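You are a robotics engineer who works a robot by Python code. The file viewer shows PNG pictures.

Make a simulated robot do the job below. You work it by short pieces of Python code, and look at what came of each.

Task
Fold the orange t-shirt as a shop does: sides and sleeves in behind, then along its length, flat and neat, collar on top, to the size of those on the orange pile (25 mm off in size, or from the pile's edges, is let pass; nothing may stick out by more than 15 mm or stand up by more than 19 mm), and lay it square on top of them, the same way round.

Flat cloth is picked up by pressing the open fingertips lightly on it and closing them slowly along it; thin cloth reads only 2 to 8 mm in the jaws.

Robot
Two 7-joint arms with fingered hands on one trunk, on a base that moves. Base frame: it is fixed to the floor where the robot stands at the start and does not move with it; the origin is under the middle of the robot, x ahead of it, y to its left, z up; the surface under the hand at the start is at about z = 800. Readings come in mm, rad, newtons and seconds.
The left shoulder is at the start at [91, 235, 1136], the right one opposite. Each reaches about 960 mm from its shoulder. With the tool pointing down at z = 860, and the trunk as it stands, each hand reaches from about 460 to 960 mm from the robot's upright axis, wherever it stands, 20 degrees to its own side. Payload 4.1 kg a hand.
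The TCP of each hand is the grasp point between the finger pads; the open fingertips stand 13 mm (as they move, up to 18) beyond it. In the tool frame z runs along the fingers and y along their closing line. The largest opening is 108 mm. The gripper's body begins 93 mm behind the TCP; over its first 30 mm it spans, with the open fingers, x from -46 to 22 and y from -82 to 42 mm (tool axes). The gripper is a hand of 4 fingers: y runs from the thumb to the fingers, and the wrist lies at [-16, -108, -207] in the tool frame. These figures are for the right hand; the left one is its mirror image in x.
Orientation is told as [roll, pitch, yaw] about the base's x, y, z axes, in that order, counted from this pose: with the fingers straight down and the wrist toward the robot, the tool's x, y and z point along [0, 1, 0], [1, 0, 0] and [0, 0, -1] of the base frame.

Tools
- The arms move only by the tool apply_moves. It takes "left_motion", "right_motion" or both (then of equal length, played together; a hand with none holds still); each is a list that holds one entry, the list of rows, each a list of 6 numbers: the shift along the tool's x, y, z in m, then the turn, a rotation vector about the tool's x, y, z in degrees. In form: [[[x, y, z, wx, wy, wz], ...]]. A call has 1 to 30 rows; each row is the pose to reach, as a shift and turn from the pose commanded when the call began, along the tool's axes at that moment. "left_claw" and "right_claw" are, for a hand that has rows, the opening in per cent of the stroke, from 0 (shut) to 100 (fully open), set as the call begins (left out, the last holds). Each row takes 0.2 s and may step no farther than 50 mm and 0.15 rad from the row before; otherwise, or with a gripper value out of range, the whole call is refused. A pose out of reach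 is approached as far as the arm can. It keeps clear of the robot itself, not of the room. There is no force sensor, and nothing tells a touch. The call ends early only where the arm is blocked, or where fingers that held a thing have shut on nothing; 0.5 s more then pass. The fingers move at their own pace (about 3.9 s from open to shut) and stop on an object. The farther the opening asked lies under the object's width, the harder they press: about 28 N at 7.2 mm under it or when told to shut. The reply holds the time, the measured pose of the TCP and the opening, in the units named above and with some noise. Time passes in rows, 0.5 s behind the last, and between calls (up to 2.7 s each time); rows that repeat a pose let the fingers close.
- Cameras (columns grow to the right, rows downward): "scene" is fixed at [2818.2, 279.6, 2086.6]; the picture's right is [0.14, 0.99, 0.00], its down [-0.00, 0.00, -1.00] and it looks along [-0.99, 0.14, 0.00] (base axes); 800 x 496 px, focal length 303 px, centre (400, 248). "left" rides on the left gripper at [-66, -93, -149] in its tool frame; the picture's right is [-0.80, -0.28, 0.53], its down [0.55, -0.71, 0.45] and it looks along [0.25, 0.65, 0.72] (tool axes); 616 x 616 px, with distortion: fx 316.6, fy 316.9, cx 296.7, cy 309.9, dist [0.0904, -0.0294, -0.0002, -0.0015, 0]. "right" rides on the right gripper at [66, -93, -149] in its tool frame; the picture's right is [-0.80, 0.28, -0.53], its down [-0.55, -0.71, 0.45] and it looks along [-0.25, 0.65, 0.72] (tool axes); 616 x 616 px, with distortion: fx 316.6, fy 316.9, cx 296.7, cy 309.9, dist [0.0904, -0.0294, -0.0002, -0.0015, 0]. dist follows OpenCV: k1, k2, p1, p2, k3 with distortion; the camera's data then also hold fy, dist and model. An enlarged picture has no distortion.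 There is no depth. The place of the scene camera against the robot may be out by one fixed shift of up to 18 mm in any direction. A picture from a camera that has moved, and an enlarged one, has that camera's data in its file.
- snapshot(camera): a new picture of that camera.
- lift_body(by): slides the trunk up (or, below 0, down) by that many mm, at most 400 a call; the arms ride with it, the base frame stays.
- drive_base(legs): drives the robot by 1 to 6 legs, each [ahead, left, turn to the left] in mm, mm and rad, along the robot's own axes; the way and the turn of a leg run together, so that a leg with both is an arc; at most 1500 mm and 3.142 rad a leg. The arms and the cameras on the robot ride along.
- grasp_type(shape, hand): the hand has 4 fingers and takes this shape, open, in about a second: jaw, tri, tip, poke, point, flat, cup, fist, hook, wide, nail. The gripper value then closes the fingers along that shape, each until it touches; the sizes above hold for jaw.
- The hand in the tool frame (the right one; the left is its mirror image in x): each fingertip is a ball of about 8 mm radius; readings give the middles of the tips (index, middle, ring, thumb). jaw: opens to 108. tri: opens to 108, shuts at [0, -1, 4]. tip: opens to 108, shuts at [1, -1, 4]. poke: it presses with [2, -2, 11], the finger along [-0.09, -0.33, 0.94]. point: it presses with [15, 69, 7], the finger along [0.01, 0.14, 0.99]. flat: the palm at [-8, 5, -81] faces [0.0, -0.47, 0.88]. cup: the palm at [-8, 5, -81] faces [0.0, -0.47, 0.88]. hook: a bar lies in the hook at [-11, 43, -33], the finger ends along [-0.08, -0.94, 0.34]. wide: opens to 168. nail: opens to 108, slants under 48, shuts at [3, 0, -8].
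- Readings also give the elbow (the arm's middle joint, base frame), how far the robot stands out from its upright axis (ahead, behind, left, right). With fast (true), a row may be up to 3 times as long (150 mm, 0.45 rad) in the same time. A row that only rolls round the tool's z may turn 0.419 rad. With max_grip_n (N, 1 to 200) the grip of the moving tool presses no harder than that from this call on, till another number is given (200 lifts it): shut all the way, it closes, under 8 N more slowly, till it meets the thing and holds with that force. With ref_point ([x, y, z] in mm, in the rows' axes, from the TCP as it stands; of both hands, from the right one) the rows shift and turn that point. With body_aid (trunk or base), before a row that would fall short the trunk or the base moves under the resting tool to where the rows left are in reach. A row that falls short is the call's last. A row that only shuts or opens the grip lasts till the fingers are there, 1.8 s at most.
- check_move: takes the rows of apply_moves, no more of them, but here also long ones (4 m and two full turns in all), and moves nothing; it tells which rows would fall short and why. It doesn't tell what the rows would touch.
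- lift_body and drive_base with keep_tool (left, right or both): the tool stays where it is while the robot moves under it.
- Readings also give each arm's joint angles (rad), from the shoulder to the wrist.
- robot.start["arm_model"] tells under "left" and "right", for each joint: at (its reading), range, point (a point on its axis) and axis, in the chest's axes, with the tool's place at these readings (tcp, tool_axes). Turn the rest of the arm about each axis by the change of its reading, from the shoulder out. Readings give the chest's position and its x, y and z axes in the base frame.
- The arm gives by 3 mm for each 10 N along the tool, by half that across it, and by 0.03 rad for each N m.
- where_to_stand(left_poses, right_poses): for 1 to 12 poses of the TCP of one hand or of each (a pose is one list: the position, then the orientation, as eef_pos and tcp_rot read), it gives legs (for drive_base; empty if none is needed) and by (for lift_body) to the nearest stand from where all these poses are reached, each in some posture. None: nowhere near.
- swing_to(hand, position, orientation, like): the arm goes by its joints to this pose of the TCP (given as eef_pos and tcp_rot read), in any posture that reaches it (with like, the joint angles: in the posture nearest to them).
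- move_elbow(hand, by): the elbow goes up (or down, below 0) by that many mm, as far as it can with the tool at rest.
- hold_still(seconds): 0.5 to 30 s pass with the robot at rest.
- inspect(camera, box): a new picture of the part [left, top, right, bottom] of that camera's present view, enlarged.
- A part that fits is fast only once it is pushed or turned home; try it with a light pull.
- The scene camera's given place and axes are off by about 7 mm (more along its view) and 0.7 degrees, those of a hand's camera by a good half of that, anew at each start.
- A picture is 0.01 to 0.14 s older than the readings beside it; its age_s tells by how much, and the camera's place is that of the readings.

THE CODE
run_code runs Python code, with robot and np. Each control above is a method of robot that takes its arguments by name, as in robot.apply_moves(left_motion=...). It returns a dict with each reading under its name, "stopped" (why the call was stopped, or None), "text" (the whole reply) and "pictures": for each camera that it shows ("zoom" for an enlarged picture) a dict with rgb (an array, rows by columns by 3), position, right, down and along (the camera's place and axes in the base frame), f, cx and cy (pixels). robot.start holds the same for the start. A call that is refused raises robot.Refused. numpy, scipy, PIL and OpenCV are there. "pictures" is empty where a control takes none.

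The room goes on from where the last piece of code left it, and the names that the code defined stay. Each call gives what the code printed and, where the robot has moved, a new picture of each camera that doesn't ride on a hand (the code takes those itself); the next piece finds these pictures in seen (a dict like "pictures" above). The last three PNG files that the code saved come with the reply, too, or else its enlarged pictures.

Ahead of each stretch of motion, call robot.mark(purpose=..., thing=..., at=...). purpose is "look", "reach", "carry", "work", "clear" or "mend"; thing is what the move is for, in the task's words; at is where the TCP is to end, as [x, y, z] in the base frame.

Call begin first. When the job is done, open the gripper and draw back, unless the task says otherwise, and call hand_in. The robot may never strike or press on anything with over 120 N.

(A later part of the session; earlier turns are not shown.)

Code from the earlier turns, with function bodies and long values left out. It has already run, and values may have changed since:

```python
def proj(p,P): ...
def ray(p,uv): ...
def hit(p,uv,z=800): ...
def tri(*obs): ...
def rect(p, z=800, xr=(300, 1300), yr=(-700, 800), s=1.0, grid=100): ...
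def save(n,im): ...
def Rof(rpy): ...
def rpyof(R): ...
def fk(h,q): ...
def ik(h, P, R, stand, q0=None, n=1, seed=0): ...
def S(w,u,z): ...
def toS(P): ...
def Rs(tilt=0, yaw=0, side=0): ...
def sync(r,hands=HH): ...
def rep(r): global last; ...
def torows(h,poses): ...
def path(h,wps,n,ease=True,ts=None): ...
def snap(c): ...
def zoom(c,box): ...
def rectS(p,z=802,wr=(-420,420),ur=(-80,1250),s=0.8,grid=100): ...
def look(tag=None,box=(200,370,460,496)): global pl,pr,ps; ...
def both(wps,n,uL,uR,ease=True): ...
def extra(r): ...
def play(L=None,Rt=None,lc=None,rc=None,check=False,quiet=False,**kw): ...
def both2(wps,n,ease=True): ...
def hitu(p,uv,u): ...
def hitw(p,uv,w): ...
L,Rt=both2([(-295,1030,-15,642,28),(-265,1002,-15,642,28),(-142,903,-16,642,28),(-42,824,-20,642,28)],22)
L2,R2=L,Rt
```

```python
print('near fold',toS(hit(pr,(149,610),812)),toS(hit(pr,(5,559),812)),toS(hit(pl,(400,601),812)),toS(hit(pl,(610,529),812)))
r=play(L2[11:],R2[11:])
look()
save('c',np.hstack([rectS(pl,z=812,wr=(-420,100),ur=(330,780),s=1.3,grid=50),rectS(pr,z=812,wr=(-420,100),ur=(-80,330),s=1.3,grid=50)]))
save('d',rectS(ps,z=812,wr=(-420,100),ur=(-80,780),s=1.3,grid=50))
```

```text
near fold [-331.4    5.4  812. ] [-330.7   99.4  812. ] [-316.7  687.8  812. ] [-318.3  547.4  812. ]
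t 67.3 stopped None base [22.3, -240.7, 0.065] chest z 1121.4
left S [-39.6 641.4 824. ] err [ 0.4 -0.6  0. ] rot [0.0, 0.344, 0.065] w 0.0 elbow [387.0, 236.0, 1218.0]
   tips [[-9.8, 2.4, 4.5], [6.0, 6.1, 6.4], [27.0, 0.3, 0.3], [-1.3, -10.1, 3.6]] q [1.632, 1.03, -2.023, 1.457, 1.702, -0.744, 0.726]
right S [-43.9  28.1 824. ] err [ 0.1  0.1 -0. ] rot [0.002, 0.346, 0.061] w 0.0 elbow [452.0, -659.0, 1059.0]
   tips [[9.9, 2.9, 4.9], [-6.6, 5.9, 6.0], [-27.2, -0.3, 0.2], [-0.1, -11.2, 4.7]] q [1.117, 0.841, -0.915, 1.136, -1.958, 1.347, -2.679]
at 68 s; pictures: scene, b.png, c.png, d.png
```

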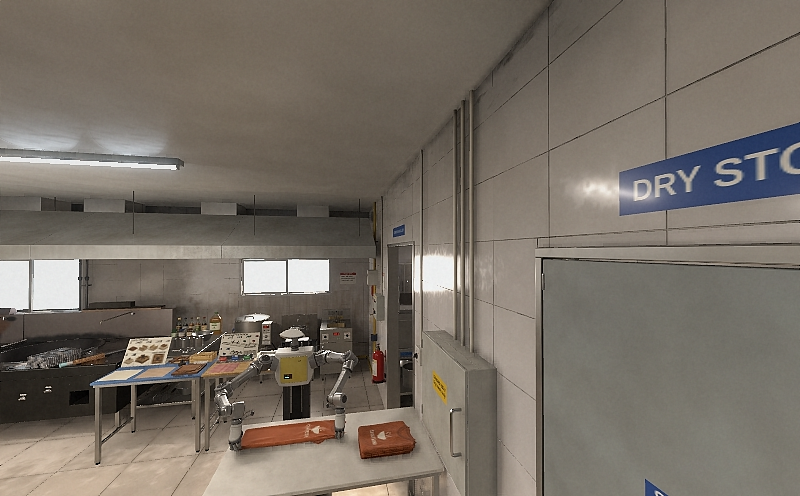

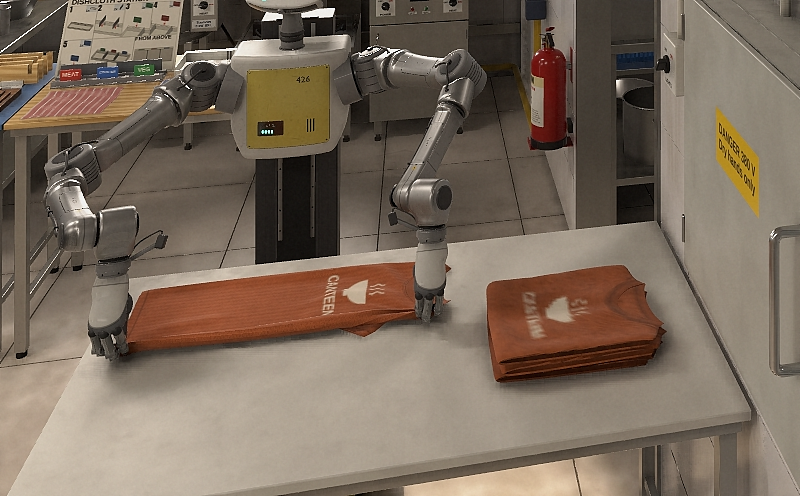

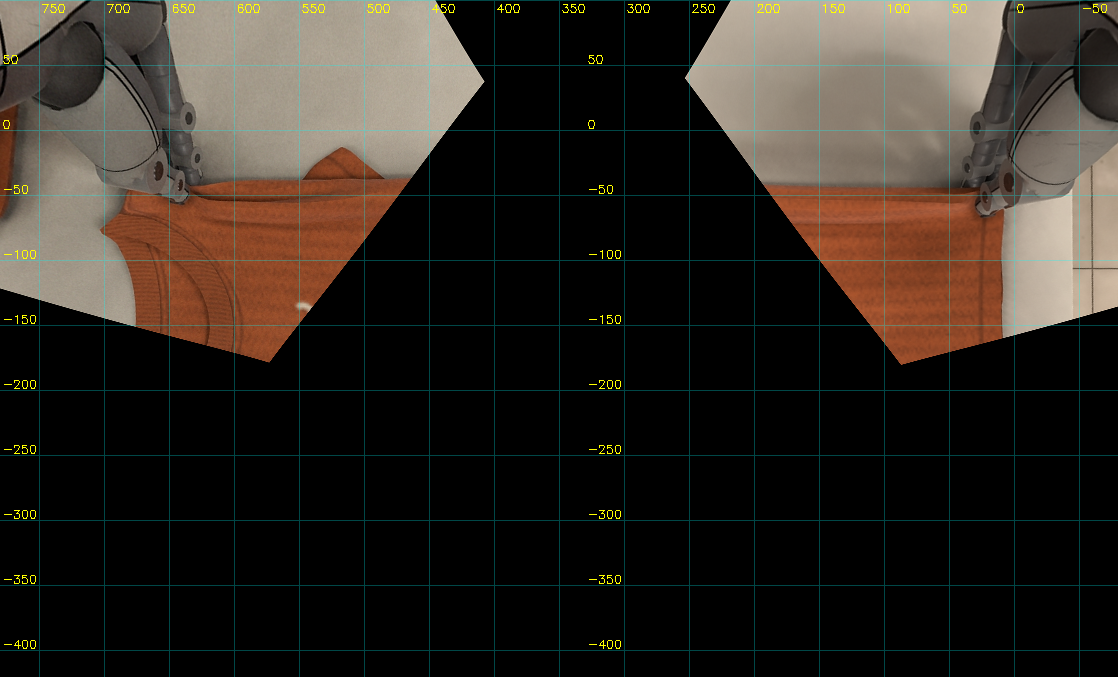

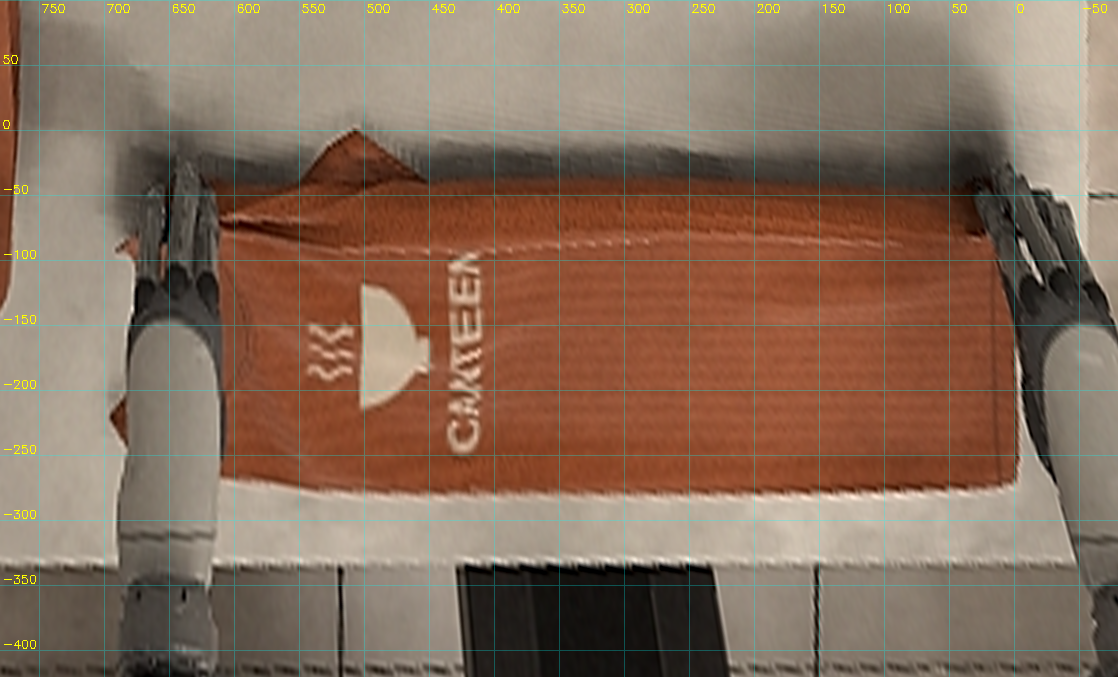

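```python
robot.mark(purpose='mend',thing='orange t-shirt, set the near fold 15 mm farther out',at=[float(v) for v in S(-205,28,1108)])
L,Rt=both2([(-62,880,-17,642,28),(-110,955,-14,642,28),(-165,1025,-10,642,28),(-200,1112,-8,642,28)],14)
play(L,Rt,check=True)
r=play(L,Rt)
look()
save('c',rectS(ps,z=803,wr=(-420,100),ur=(-80,780),s=1.3,grid=50))
```

```text
every row is in reach
left fingertips at the last pose, as now bent (base frame): [[569.0, 144.0, 1108.0], [572.0, 160.0, 1105.0], [565.0, 181.0, 1112.0], [556.0, 152.0, 1109.0]]
right fingertips at the last pose, as now bent (base frame): [[603.0, -449.0, 1107.0], [607.0, -465.0, 1105.0], [603.0, -486.0, 1111.0], [590.0, -460.0, 1108.0]]
t 71.1 stopped None base [22.3, -240.7, 0.065] chest z 1121.2
left S [-199.   642.3 1112. ] err [-1.   0.2  0. ] rot [0.002, 0.134, 0.065] w 0.0 elbow [177.0, 324.0, 1327.0]
   tips [[-9.8, 2.4, 4.5], [6.0, 6.1, 6.4], [27.0, 0.3, 0.3], [-1.3, -10.1, 3.6]] q [2.241, 1.618, -1.981, 2.138, 1.639, -1.133, 0.916]
right S [-202.7   27.9 1112.2] err [-0.7 -0.1  0.2] rot [0.004, 0.141, 0.063] w 0.0 elbow [383.0, -751.0, 1198.0]
   tips [[9.9, 2.9, 4.9], [-6.4, 6.4, 6.7], [-27.2, -0.3, 0.2], [-0.1, -11.2, 4.7]] q [1.344, 1.251, -0.686, 1.806, -1.714, 1.716, -2.33]
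at 72 s; pictures: scene, a.png, b.png, c.png
```

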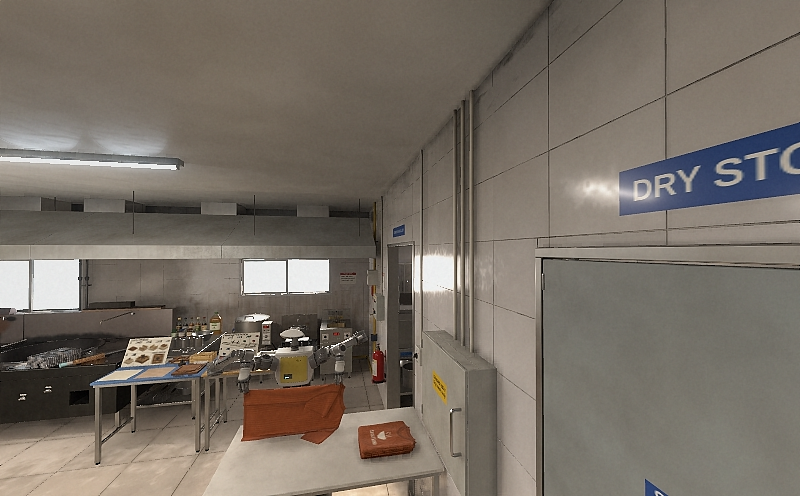

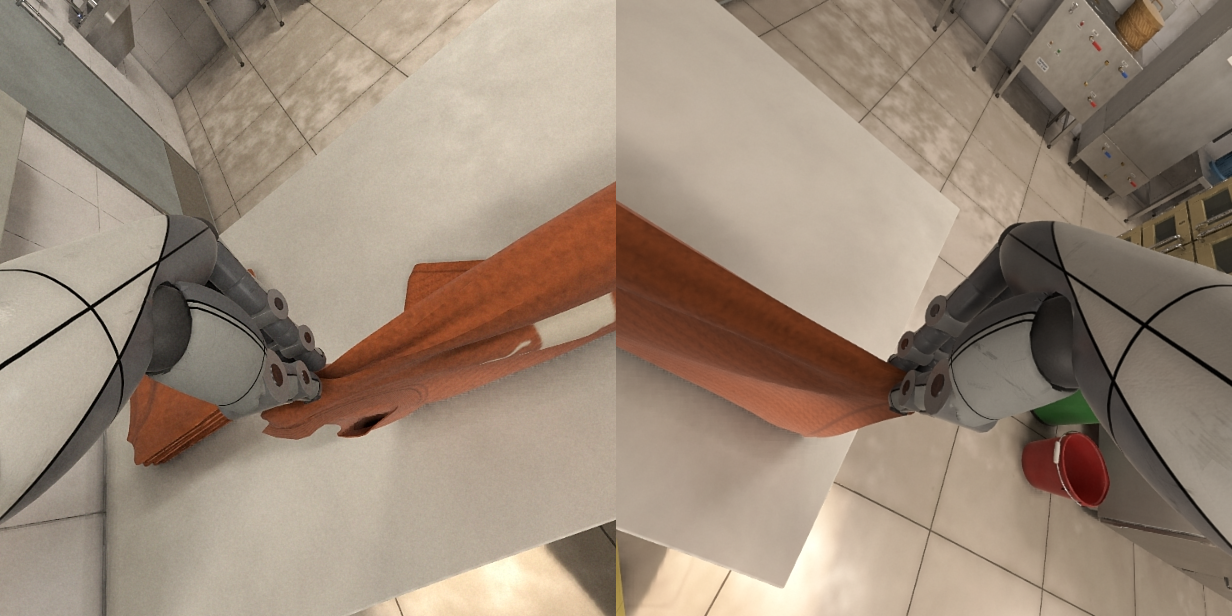

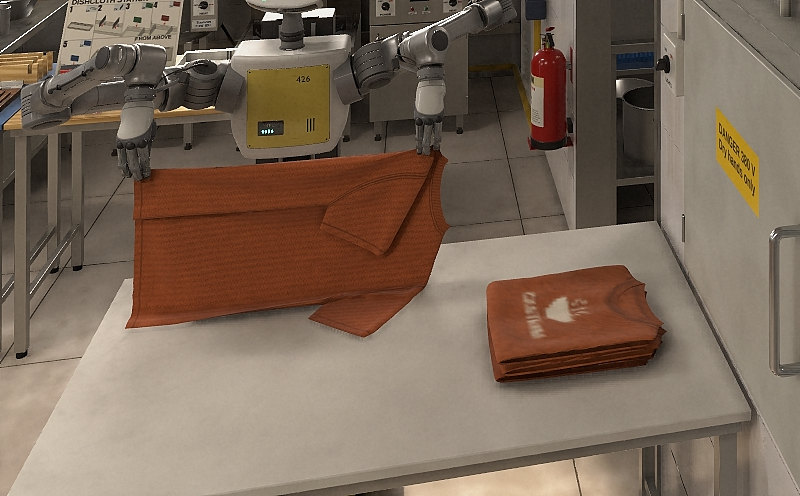

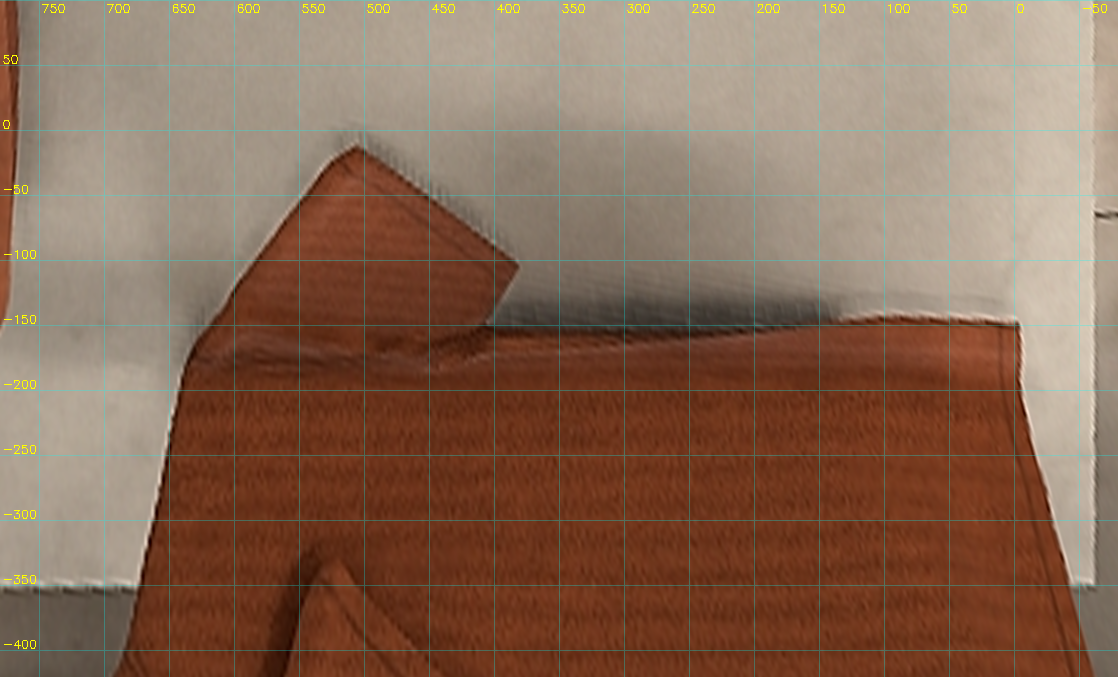

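```python
L,Rt=both2([(-240,1108,-10,642,28),(-280,1084,-13,642,28)],5)
r=play(L,Rt)
look()
save('c',rectS(ps,z=803,wr=(-420,100),ur=(-80,780),s=1.3,grid=50))
save('d',np.hstack([rectS(pl,z=803,wr=(-420,100),ur=(330,780),s=1.3,grid=50),rectS(pr,z=803,wr=(-420,100),ur=(-80,330),s=1.3,grid=50)]))
```

```text
t 73.9 stopped None base [22.3, -240.7, 0.065] chest z 1121.2
left S [-278.7  641.6 1084.2] err [-0.6 -0.4  0.2] rot [0.0, 0.22, 0.059] w 0.0 elbow [131.0, 345.0, 1299.0]
   tips [[-9.8, 2.4, 4.5], [6.0, 6.1, 6.4], [27.0, 0.3, 0.3], [-1.3, -10.1, 3.6]] q [2.25, 1.768, -1.953, 2.344, 1.665, -1.237, 0.96]
right S [-282.5   27.8 1083.4] err [-0.5 -0.2 -0.6] rot [0.0, 0.223, 0.059] w 0.0 elbow [353.0, -776.0, 1195.0]
   tips [[9.9, 2.9, 4.9], [-6.4, 6.4, 6.7], [-27.2, -0.3, 0.2], [-0.1, -11.2, 4.7]] q [1.269, 1.346, -0.651, 2.025, -1.597, 1.738, -2.187]
at 75 s; pictures: scene, b.png, c.png, d.png
```

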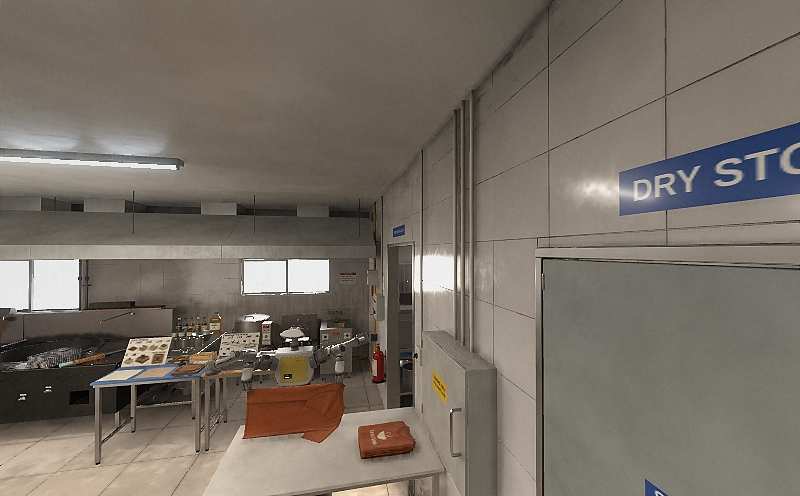

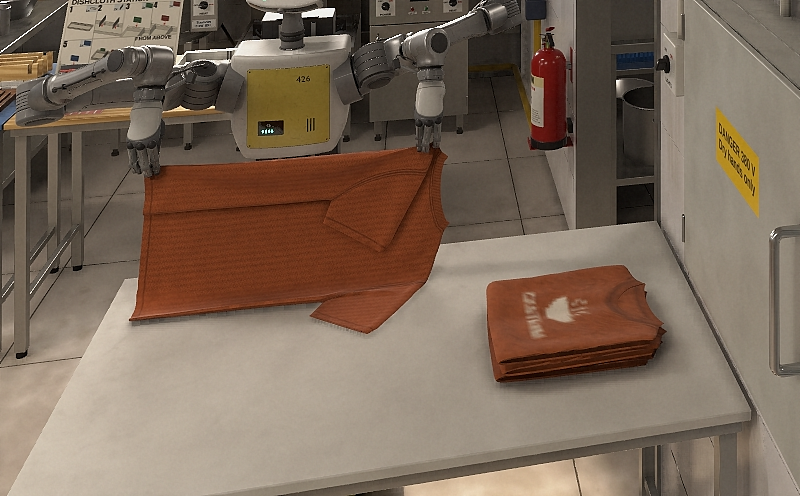

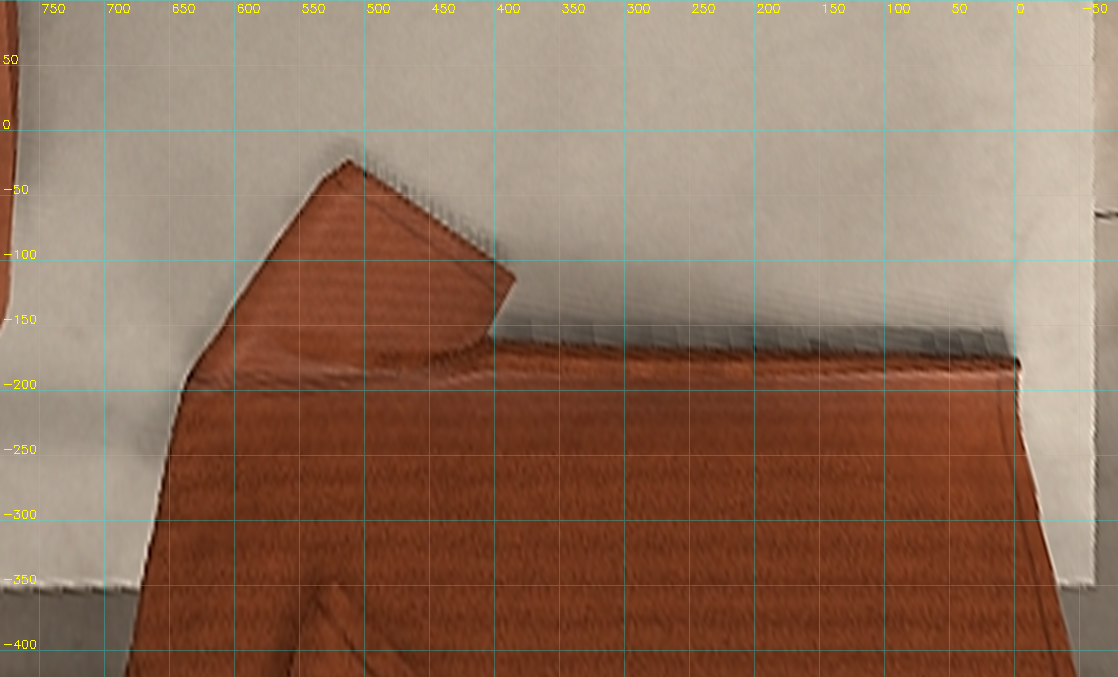

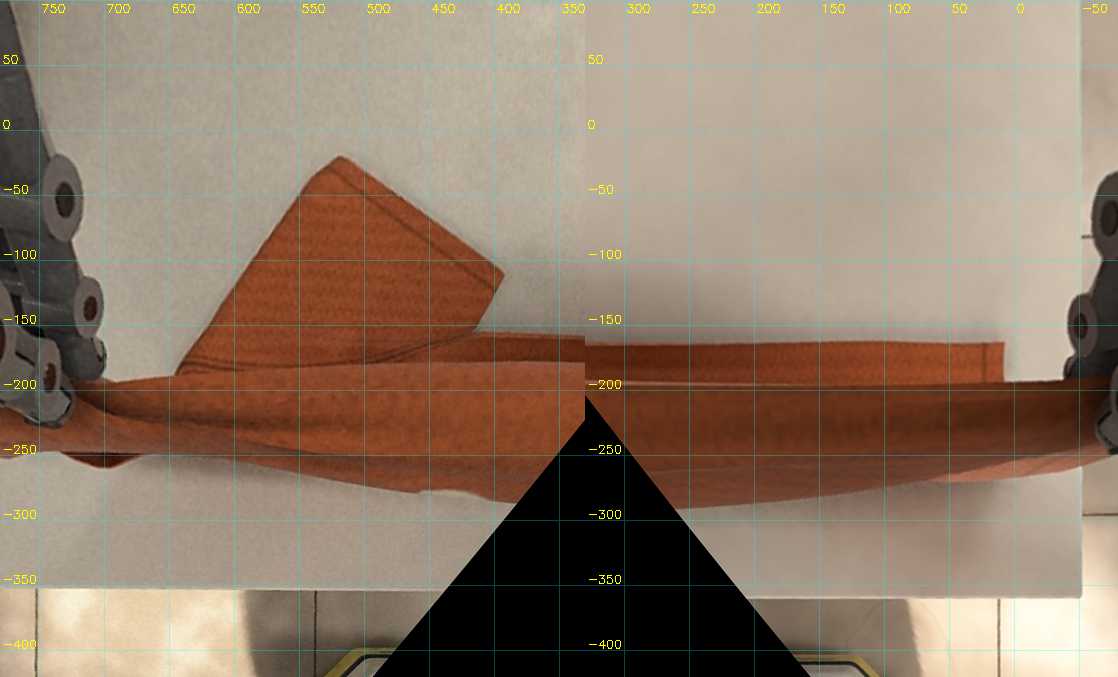

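```python
save('a',zoom('scene',[236,424,286,448])['rgb'])
save('b',zoom('right',[190,270,300,380])['rgb'])
save('c',zoom('scene',[285,420,335,446])['rgb'])
```

```text
at 75 s; pictures: a.png, b.png, c.png
```

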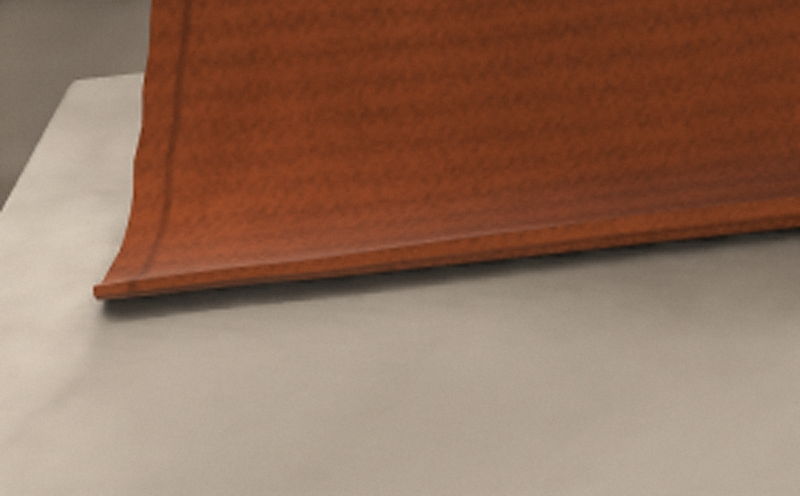

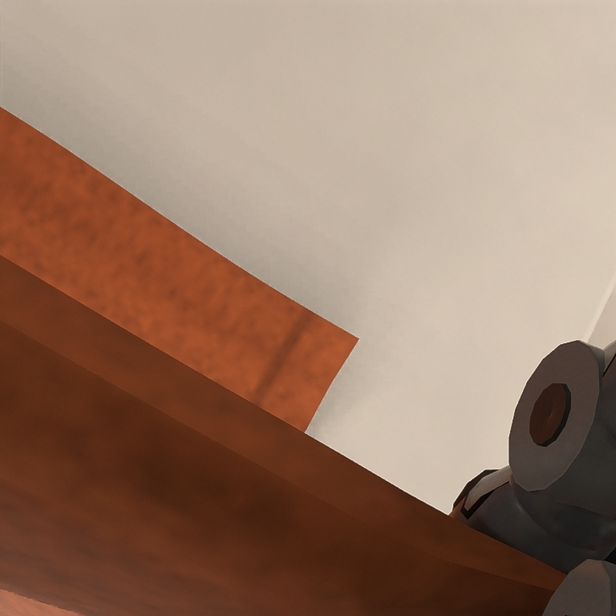

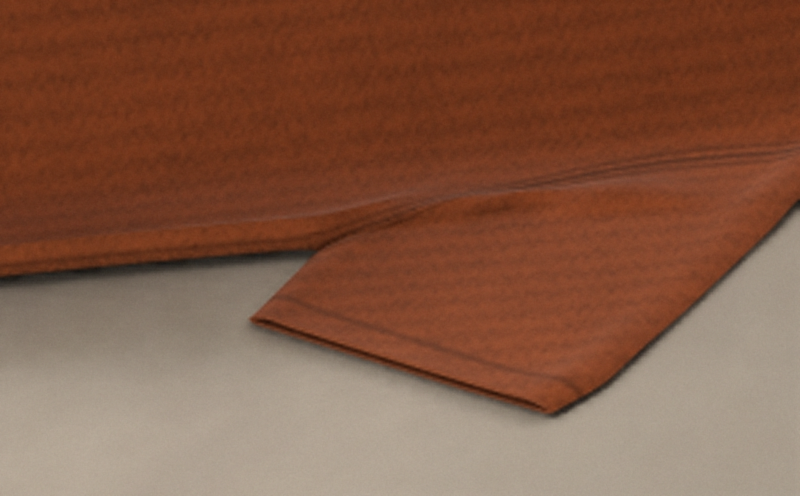

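```python
robot.mark(purpose='work',thing='orange t-shirt, fold the far side and sleeve behind',at=[float(v) for v in S(-34,28,824)])
L,Rt=both2([(-252,1053,-15,642,28),(-222,1025,-15,642,28),(-128,932,-16,642,28),(-34,824,-20,642,28)],22)
play(L,Rt,check=True)
L2,R2=L,Rt
r=play(L2[:13],R2[:13])
look()
save('c',zoom('scene',[225,395,360,479])['rgb'])
save('d',np.hstack([rectS(pl,z=812,wr=(-420,100),ur=(330,780),s=1.3,grid=50),rectS(pr,z=812,wr=(-420,100),ur=(-80,330),s=1.3,grid=50)]))
save('a',np.hstack([pl['rgb'],pr['rgb']]))
```

```text
every row is in reach
left fingertips at the last pose, as now bent (base frame): [[734.0, 154.0, 820.0], [736.0, 171.0, 817.0], [731.0, 191.0, 824.0], [722.0, 163.0, 824.0]]
right fingertips at the last pose, as now bent (base frame): [[768.0, -439.0, 818.0], [771.0, -454.0, 815.0], [769.0, -476.0, 823.0], [756.0, -449.0, 823.0]]
t 78.5 stopped None base [22.3, -240.7, 0.065] chest z 1122.0
left S [-120.6  641.9  926.4] err [-0.5 -0.2  0.7] rot [0.002, 0.279, 0.061] w 0.0 elbow [297.0, 290.0, 1289.0]
   tips [[-9.8, 2.4, 4.5], [6.0, 6.1, 6.4], [27.0, 0.3, 0.3], [-1.3, -10.1, 3.6]] q [1.864, 1.321, -2.077, 1.895, 1.529, -0.82, 0.935]
right S [-124.7   27.2  926.4] err [-0.5 -0.8  0.7] rot [-0.003, 0.283, 0.059] w 0.0 elbow [416.0, -723.0, 1108.0]
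   tips [[9.9, 2.9, 4.9], [-6.4, 6.4, 6.7], [-27.2, -0.3, 0.2], [-0.1, -11.2, 4.7]] q [1.136, 1.066, -0.848, 1.574, -1.894, 1.494, -2.454]
at 80 s; pictures: scene, c.png, d.png, a.png
```

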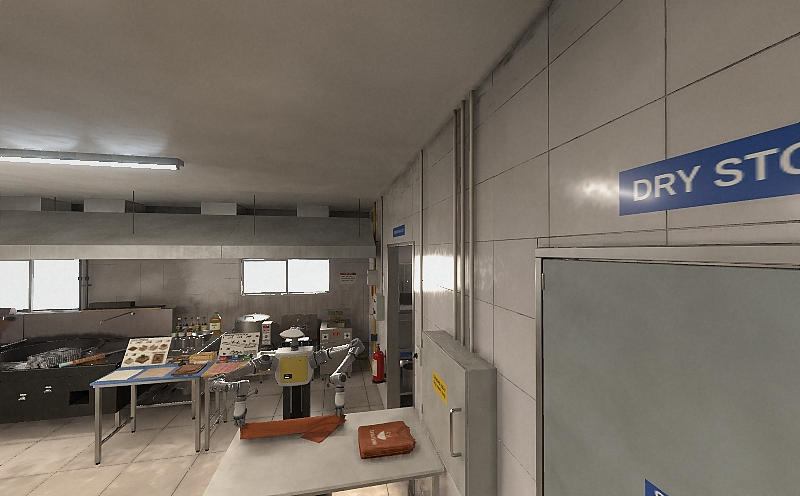

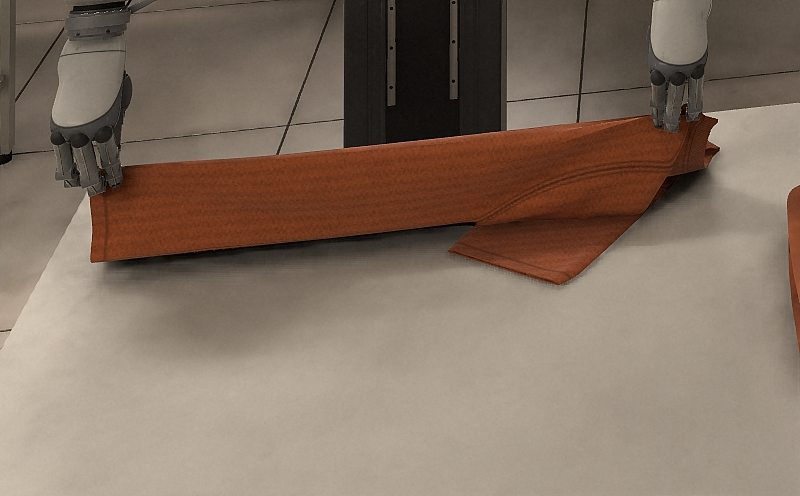

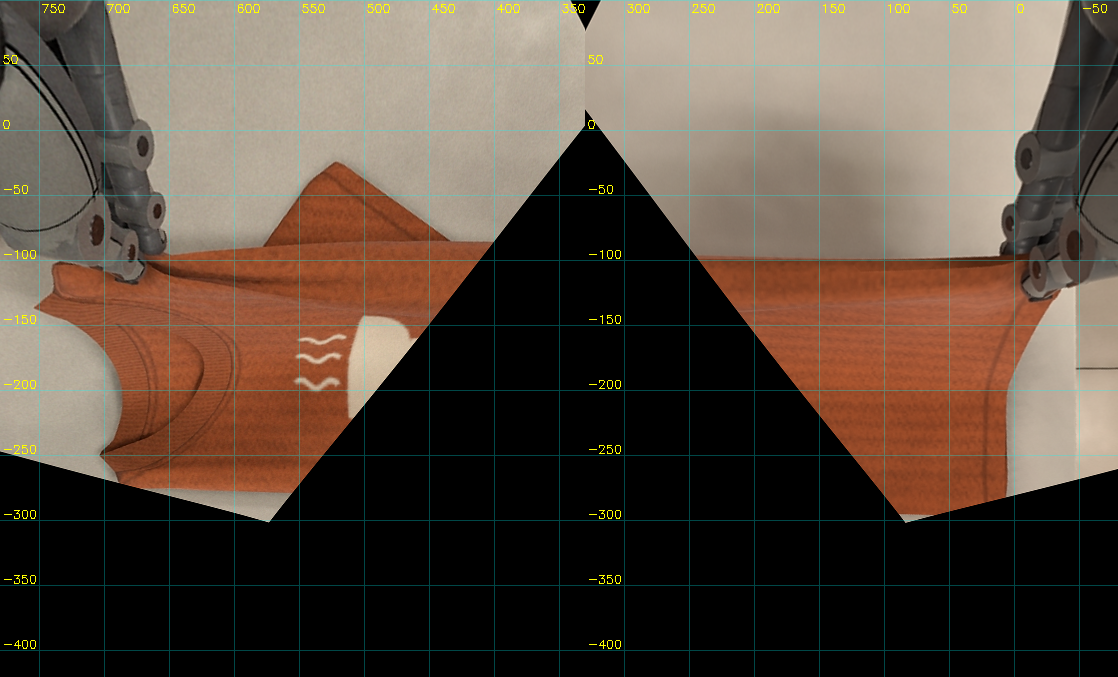

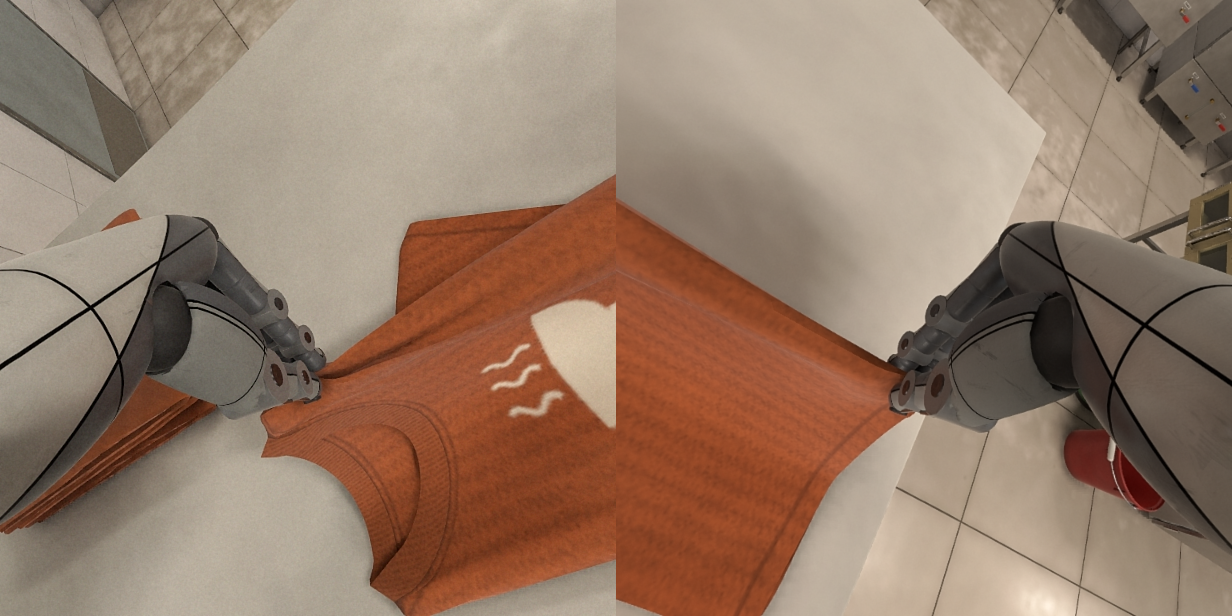

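```python
robot.mark(purpose='work',thing='orange t-shirt, fold the far side and sleeve behind',at=[float(v) for v in S(8,28,824)])
L=path('left',[(S(-85,642,900),Rs(-16)),(S(10,642,824),Rs(-18))],11);Rt=path('right',[(S(-86,28,900),Rs(-16)),(S(8,28,824),Rs(-18))],11)
play(L,Rt,check=True)
r=play(L,Rt)
look()
save('c',np.hstack([rectS(pl,z=812,wr=(-320,150),ur=(330,780),s=1.3,grid=50),rectS(pr,z=812,wr=(-320,150),ur=(-80,330),s=1.3,grid=50)]))
save('d',rectS(ps,z=812,wr=(-370,150),ur=(-80,780),s=1.3,grid=50))
```

```text
every row is in reach
left fingertips at the last pose, as now bent (base frame): [[776.0, 157.0, 820.0], [778.0, 173.0, 817.0], [773.0, 194.0, 824.0], [764.0, 165.0, 824.0]]
right fingertips at the last pose, as now bent (base frame): [[812.0, -436.0, 819.0], [816.0, -452.0, 816.0], [813.0, -473.0, 823.0], [800.0, -447.0, 823.0]]
t 83.1 stopped None base [22.3, -240.7, 0.065] chest z 1120.5
left S [ 10.6 641.5 824.6] err [ 0.6 -0.5  0.6] rot [0.002, 0.311, 0.061] w 0.0 elbow [413.0, 208.0, 1192.0]
   tips [[-9.8, 2.4, 4.5], [6.0, 6.1, 6.4], [27.0, 0.3, 0.3], [-1.3, -10.1, 3.6]] q [1.58, 0.92, -1.951, 1.213, 1.792, -0.778, 0.571]
right S [  8.   28.4 824. ] err [-0.   0.4  0. ] rot [0.002, 0.311, 0.063] w 0.0 elbow [473.0, -620.0, 1064.0]
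   tips [[9.9, 2.9, 4.9], [-6.4, 6.4, 6.7], [-27.2, -0.3, 0.2], [-0.1, -11.2, 4.7]] q [1.185, 0.742, -0.922, 0.888, -1.962, 1.278, -2.808]
at 83 s; pictures: scene, b.png, c.png, d.png
```

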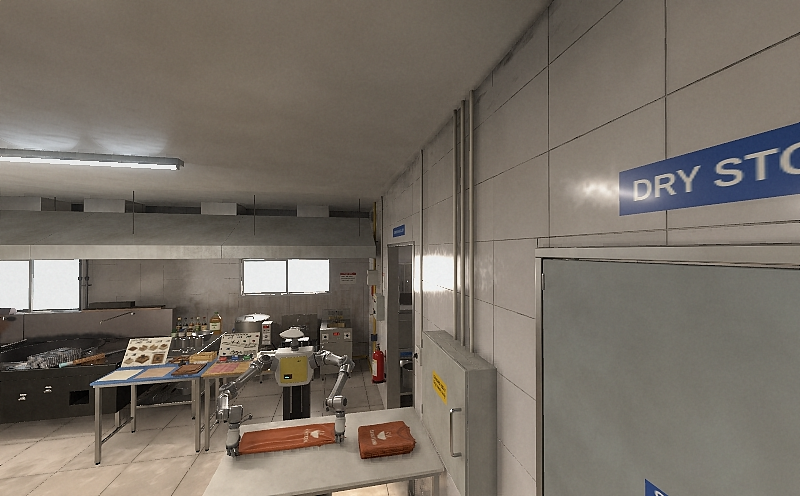

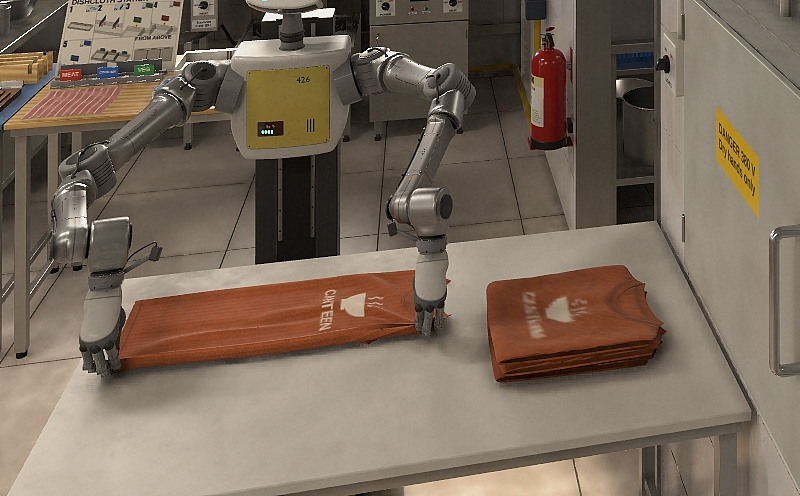

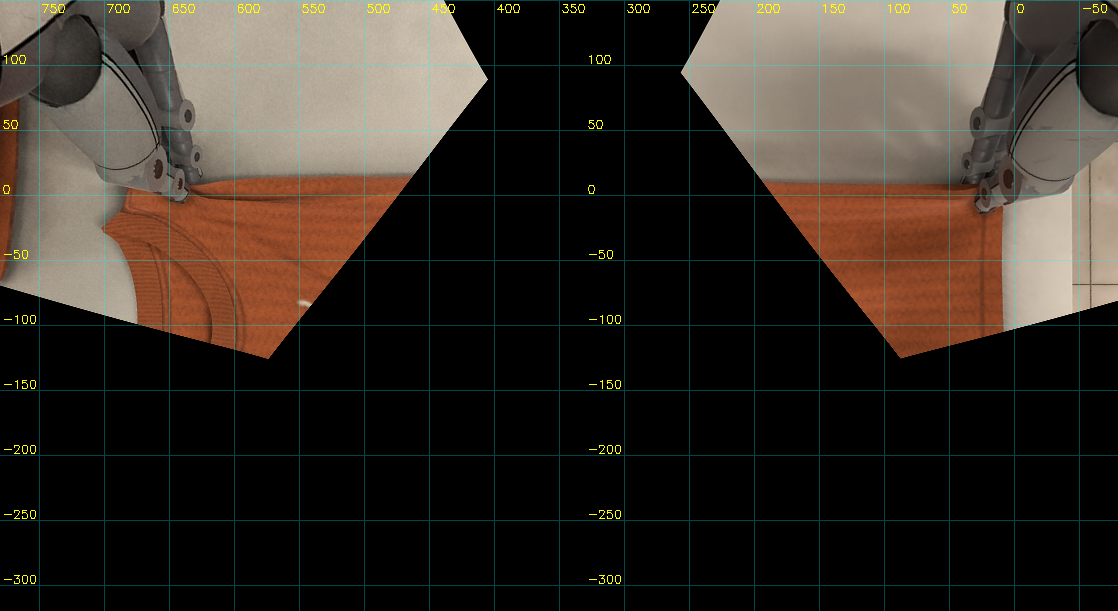

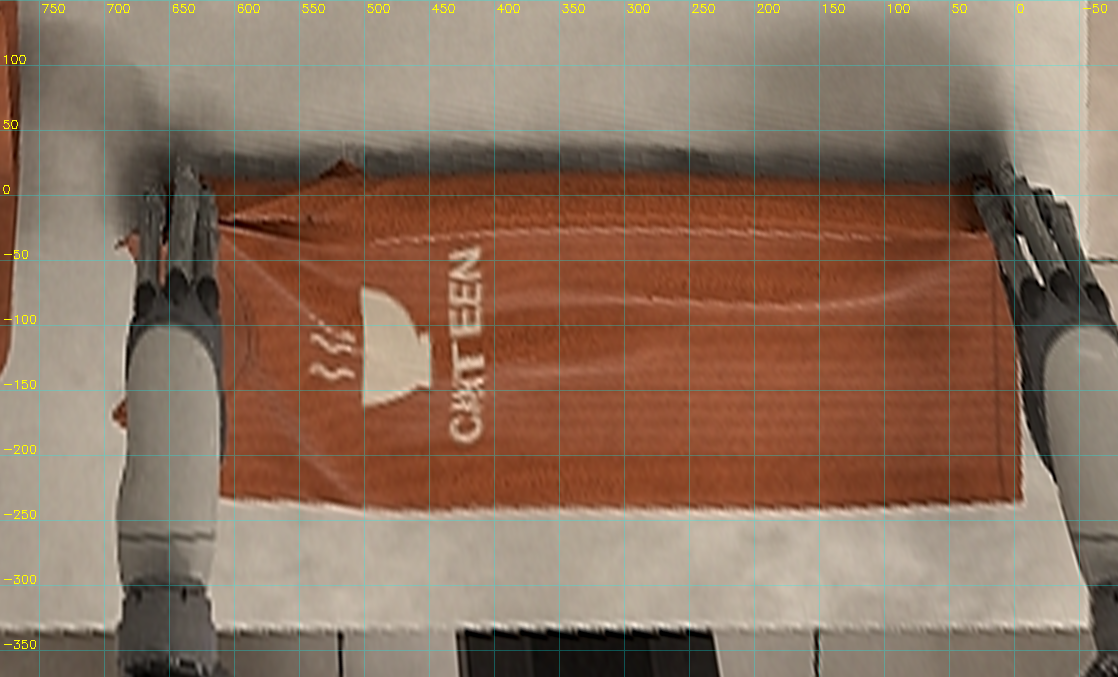

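```python
robot.mark(purpose='clear',thing='orange t-shirt, far fold',at=[float(v) for v in S(10,30,930)])
L=path('left',[(S(12,640,822),Rs(-18))],1);Rt=path('right',[(S(10,30,822),Rs(-18))],1)
r=play(L*4,Rt*4,lc=30,rc=30,quiet=True)
L=path('left',[(S(27,640,848),Rs(-14)),(S(15,630,910),Rs(-8)),(S(-30,610,980),Rs(0,8))],8);Rt=path('right',[(S(25,30,848),Rs(-14)),(S(13,40,910),Rs(-8)),(S(-30,60,980),Rs(0))],8)
play(L,Rt,check=True)
r=play(L,Rt,lc=48,rc=48)
look()
save('c',np.hstack([rectS(pl,z=812,wr=(-320,150),ur=(330,780),s=1.3,grid=50),rectS(pr,z=812,wr=(-320,150),ur=(-80,330),s=1.3,grid=50)]))
save('d',rectS(ps,z=812,wr=(-370,150),ur=(-80,780),s=1.3,grid=50))
save('b',zoom('scene',[230,405,355,483])['rgb'])
```

```text
every row is in reach
left fingertips at the last pose, as now bent (base frame): [[762.0, 128.0, 976.0], [758.0, 147.0, 976.0], [755.0, 164.0, 980.0], [712.0, 129.0, 977.0]]
right fingertips at the last pose, as now bent (base frame): [[795.0, -406.0, 976.0], [796.0, -425.0, 975.0], [797.0, -442.0, 979.0], [747.0, -420.0, 977.0]]
t 87.4 stopped None base [22.3, -240.7, 0.065] chest z 1121.9
left S [-30.9 609.2 980.5] err [-0.9 -0.9  0.5] rot [0.002, -0.007, 0.201] w 50.0 elbow [326.0, 261.0, 1302.0]
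   tips [[-8.9, 34.0, 3.8], [10.5, 33.3, 3.7], [26.8, 34.2, 0.1], [2.2, -34.8, 3.1]] q [1.913, 1.215, -2.105, 1.819, 1.192, -0.756, 1.354]
right S [-30.3  60.3 980.7] err [-0.3  0.3  0.7] rot [-0.004, -0.005, 0.059] w 50.7 elbow [445.0, -686.0, 1128.0]
   tips [[9.4, 32.7, 4.1], [-10.2, 33.1, 5.6], [-27.0, 33.8, 0.5], [-3.0, -34.4, 3.0]] q [1.255, 0.976, -0.855, 1.461, -2.073, 1.346, -2.44]
at 87 s; pictures: scene, c.png, d.png, b.png
```

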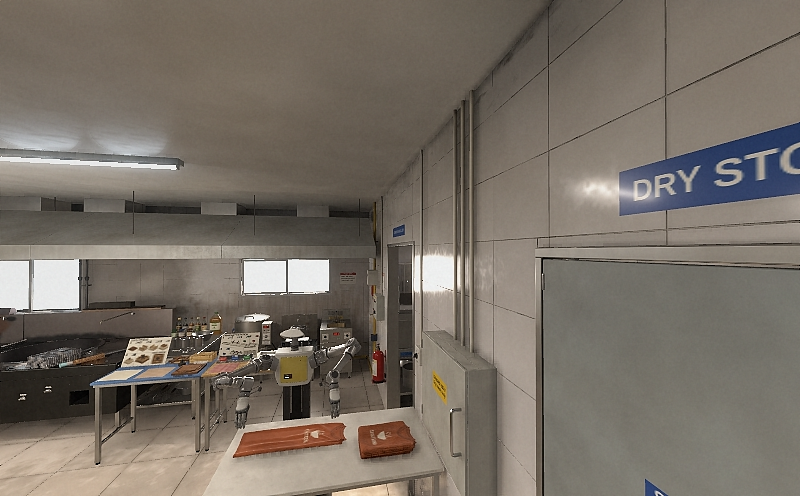

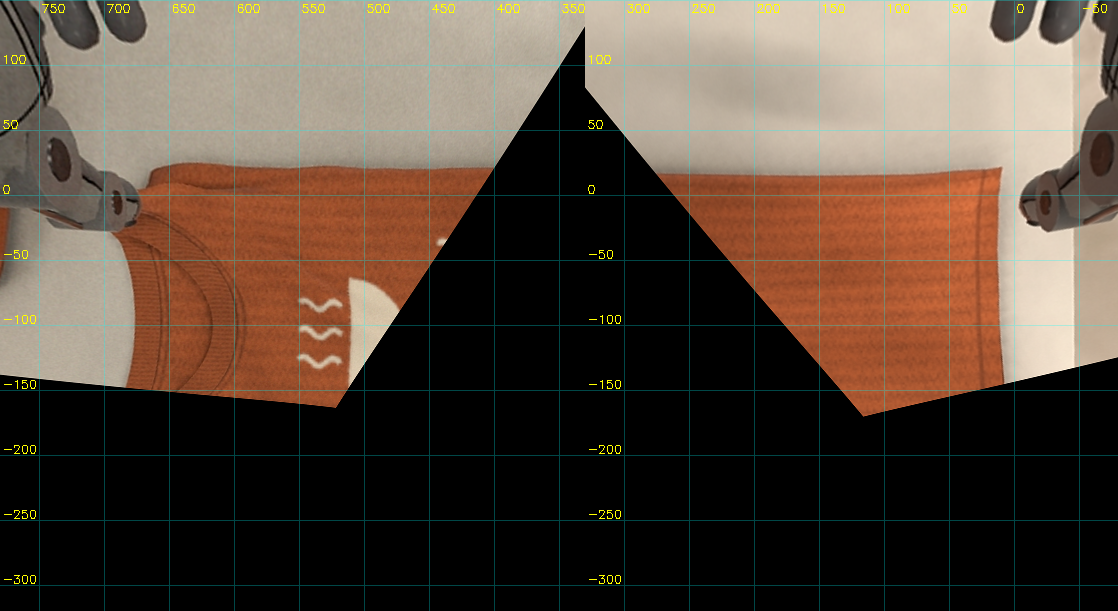

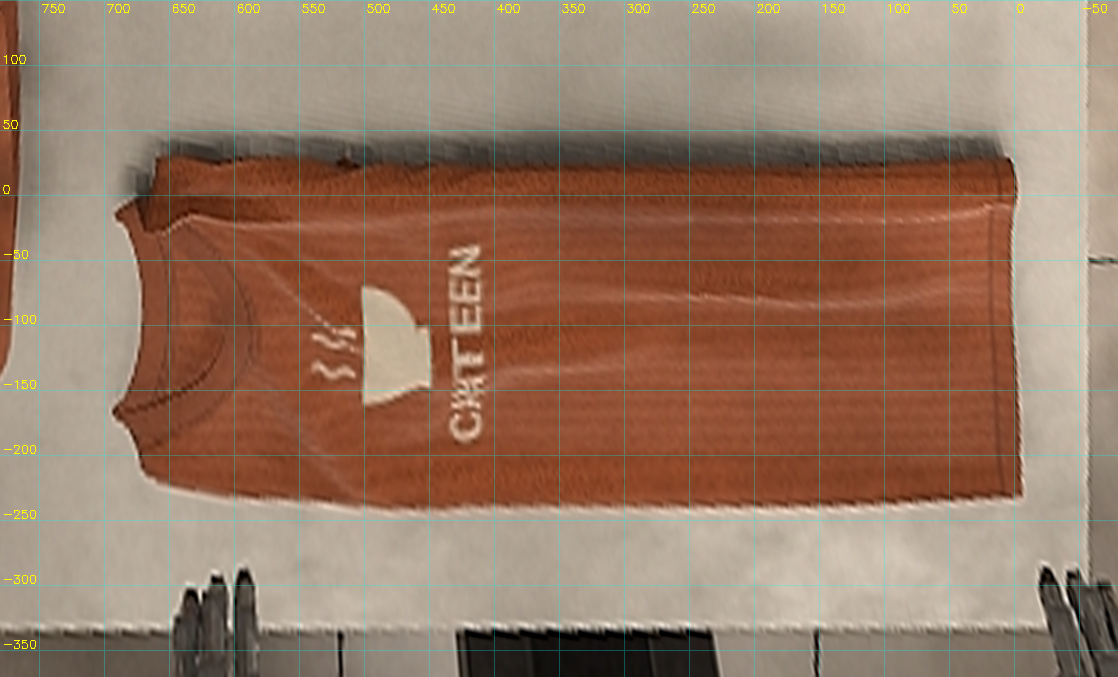

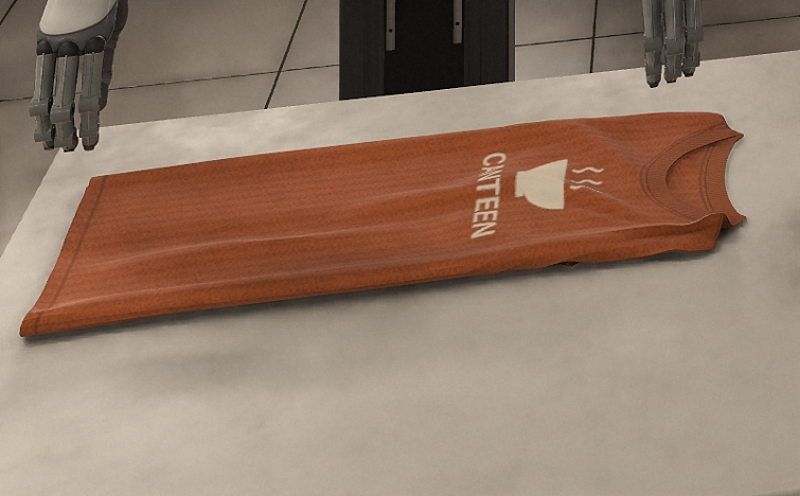

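```python
q1=zoom('scene',[315,418,355,450]);save('a',q1['rgb'])
q2=zoom('left',[270,330,470,530]);save('b',q2['rgb'])
save('c',np.hstack([pl['rgb'],pr['rgb']]))
```

```text
at 87 s; pictures: a.png, b.png, c.png
```

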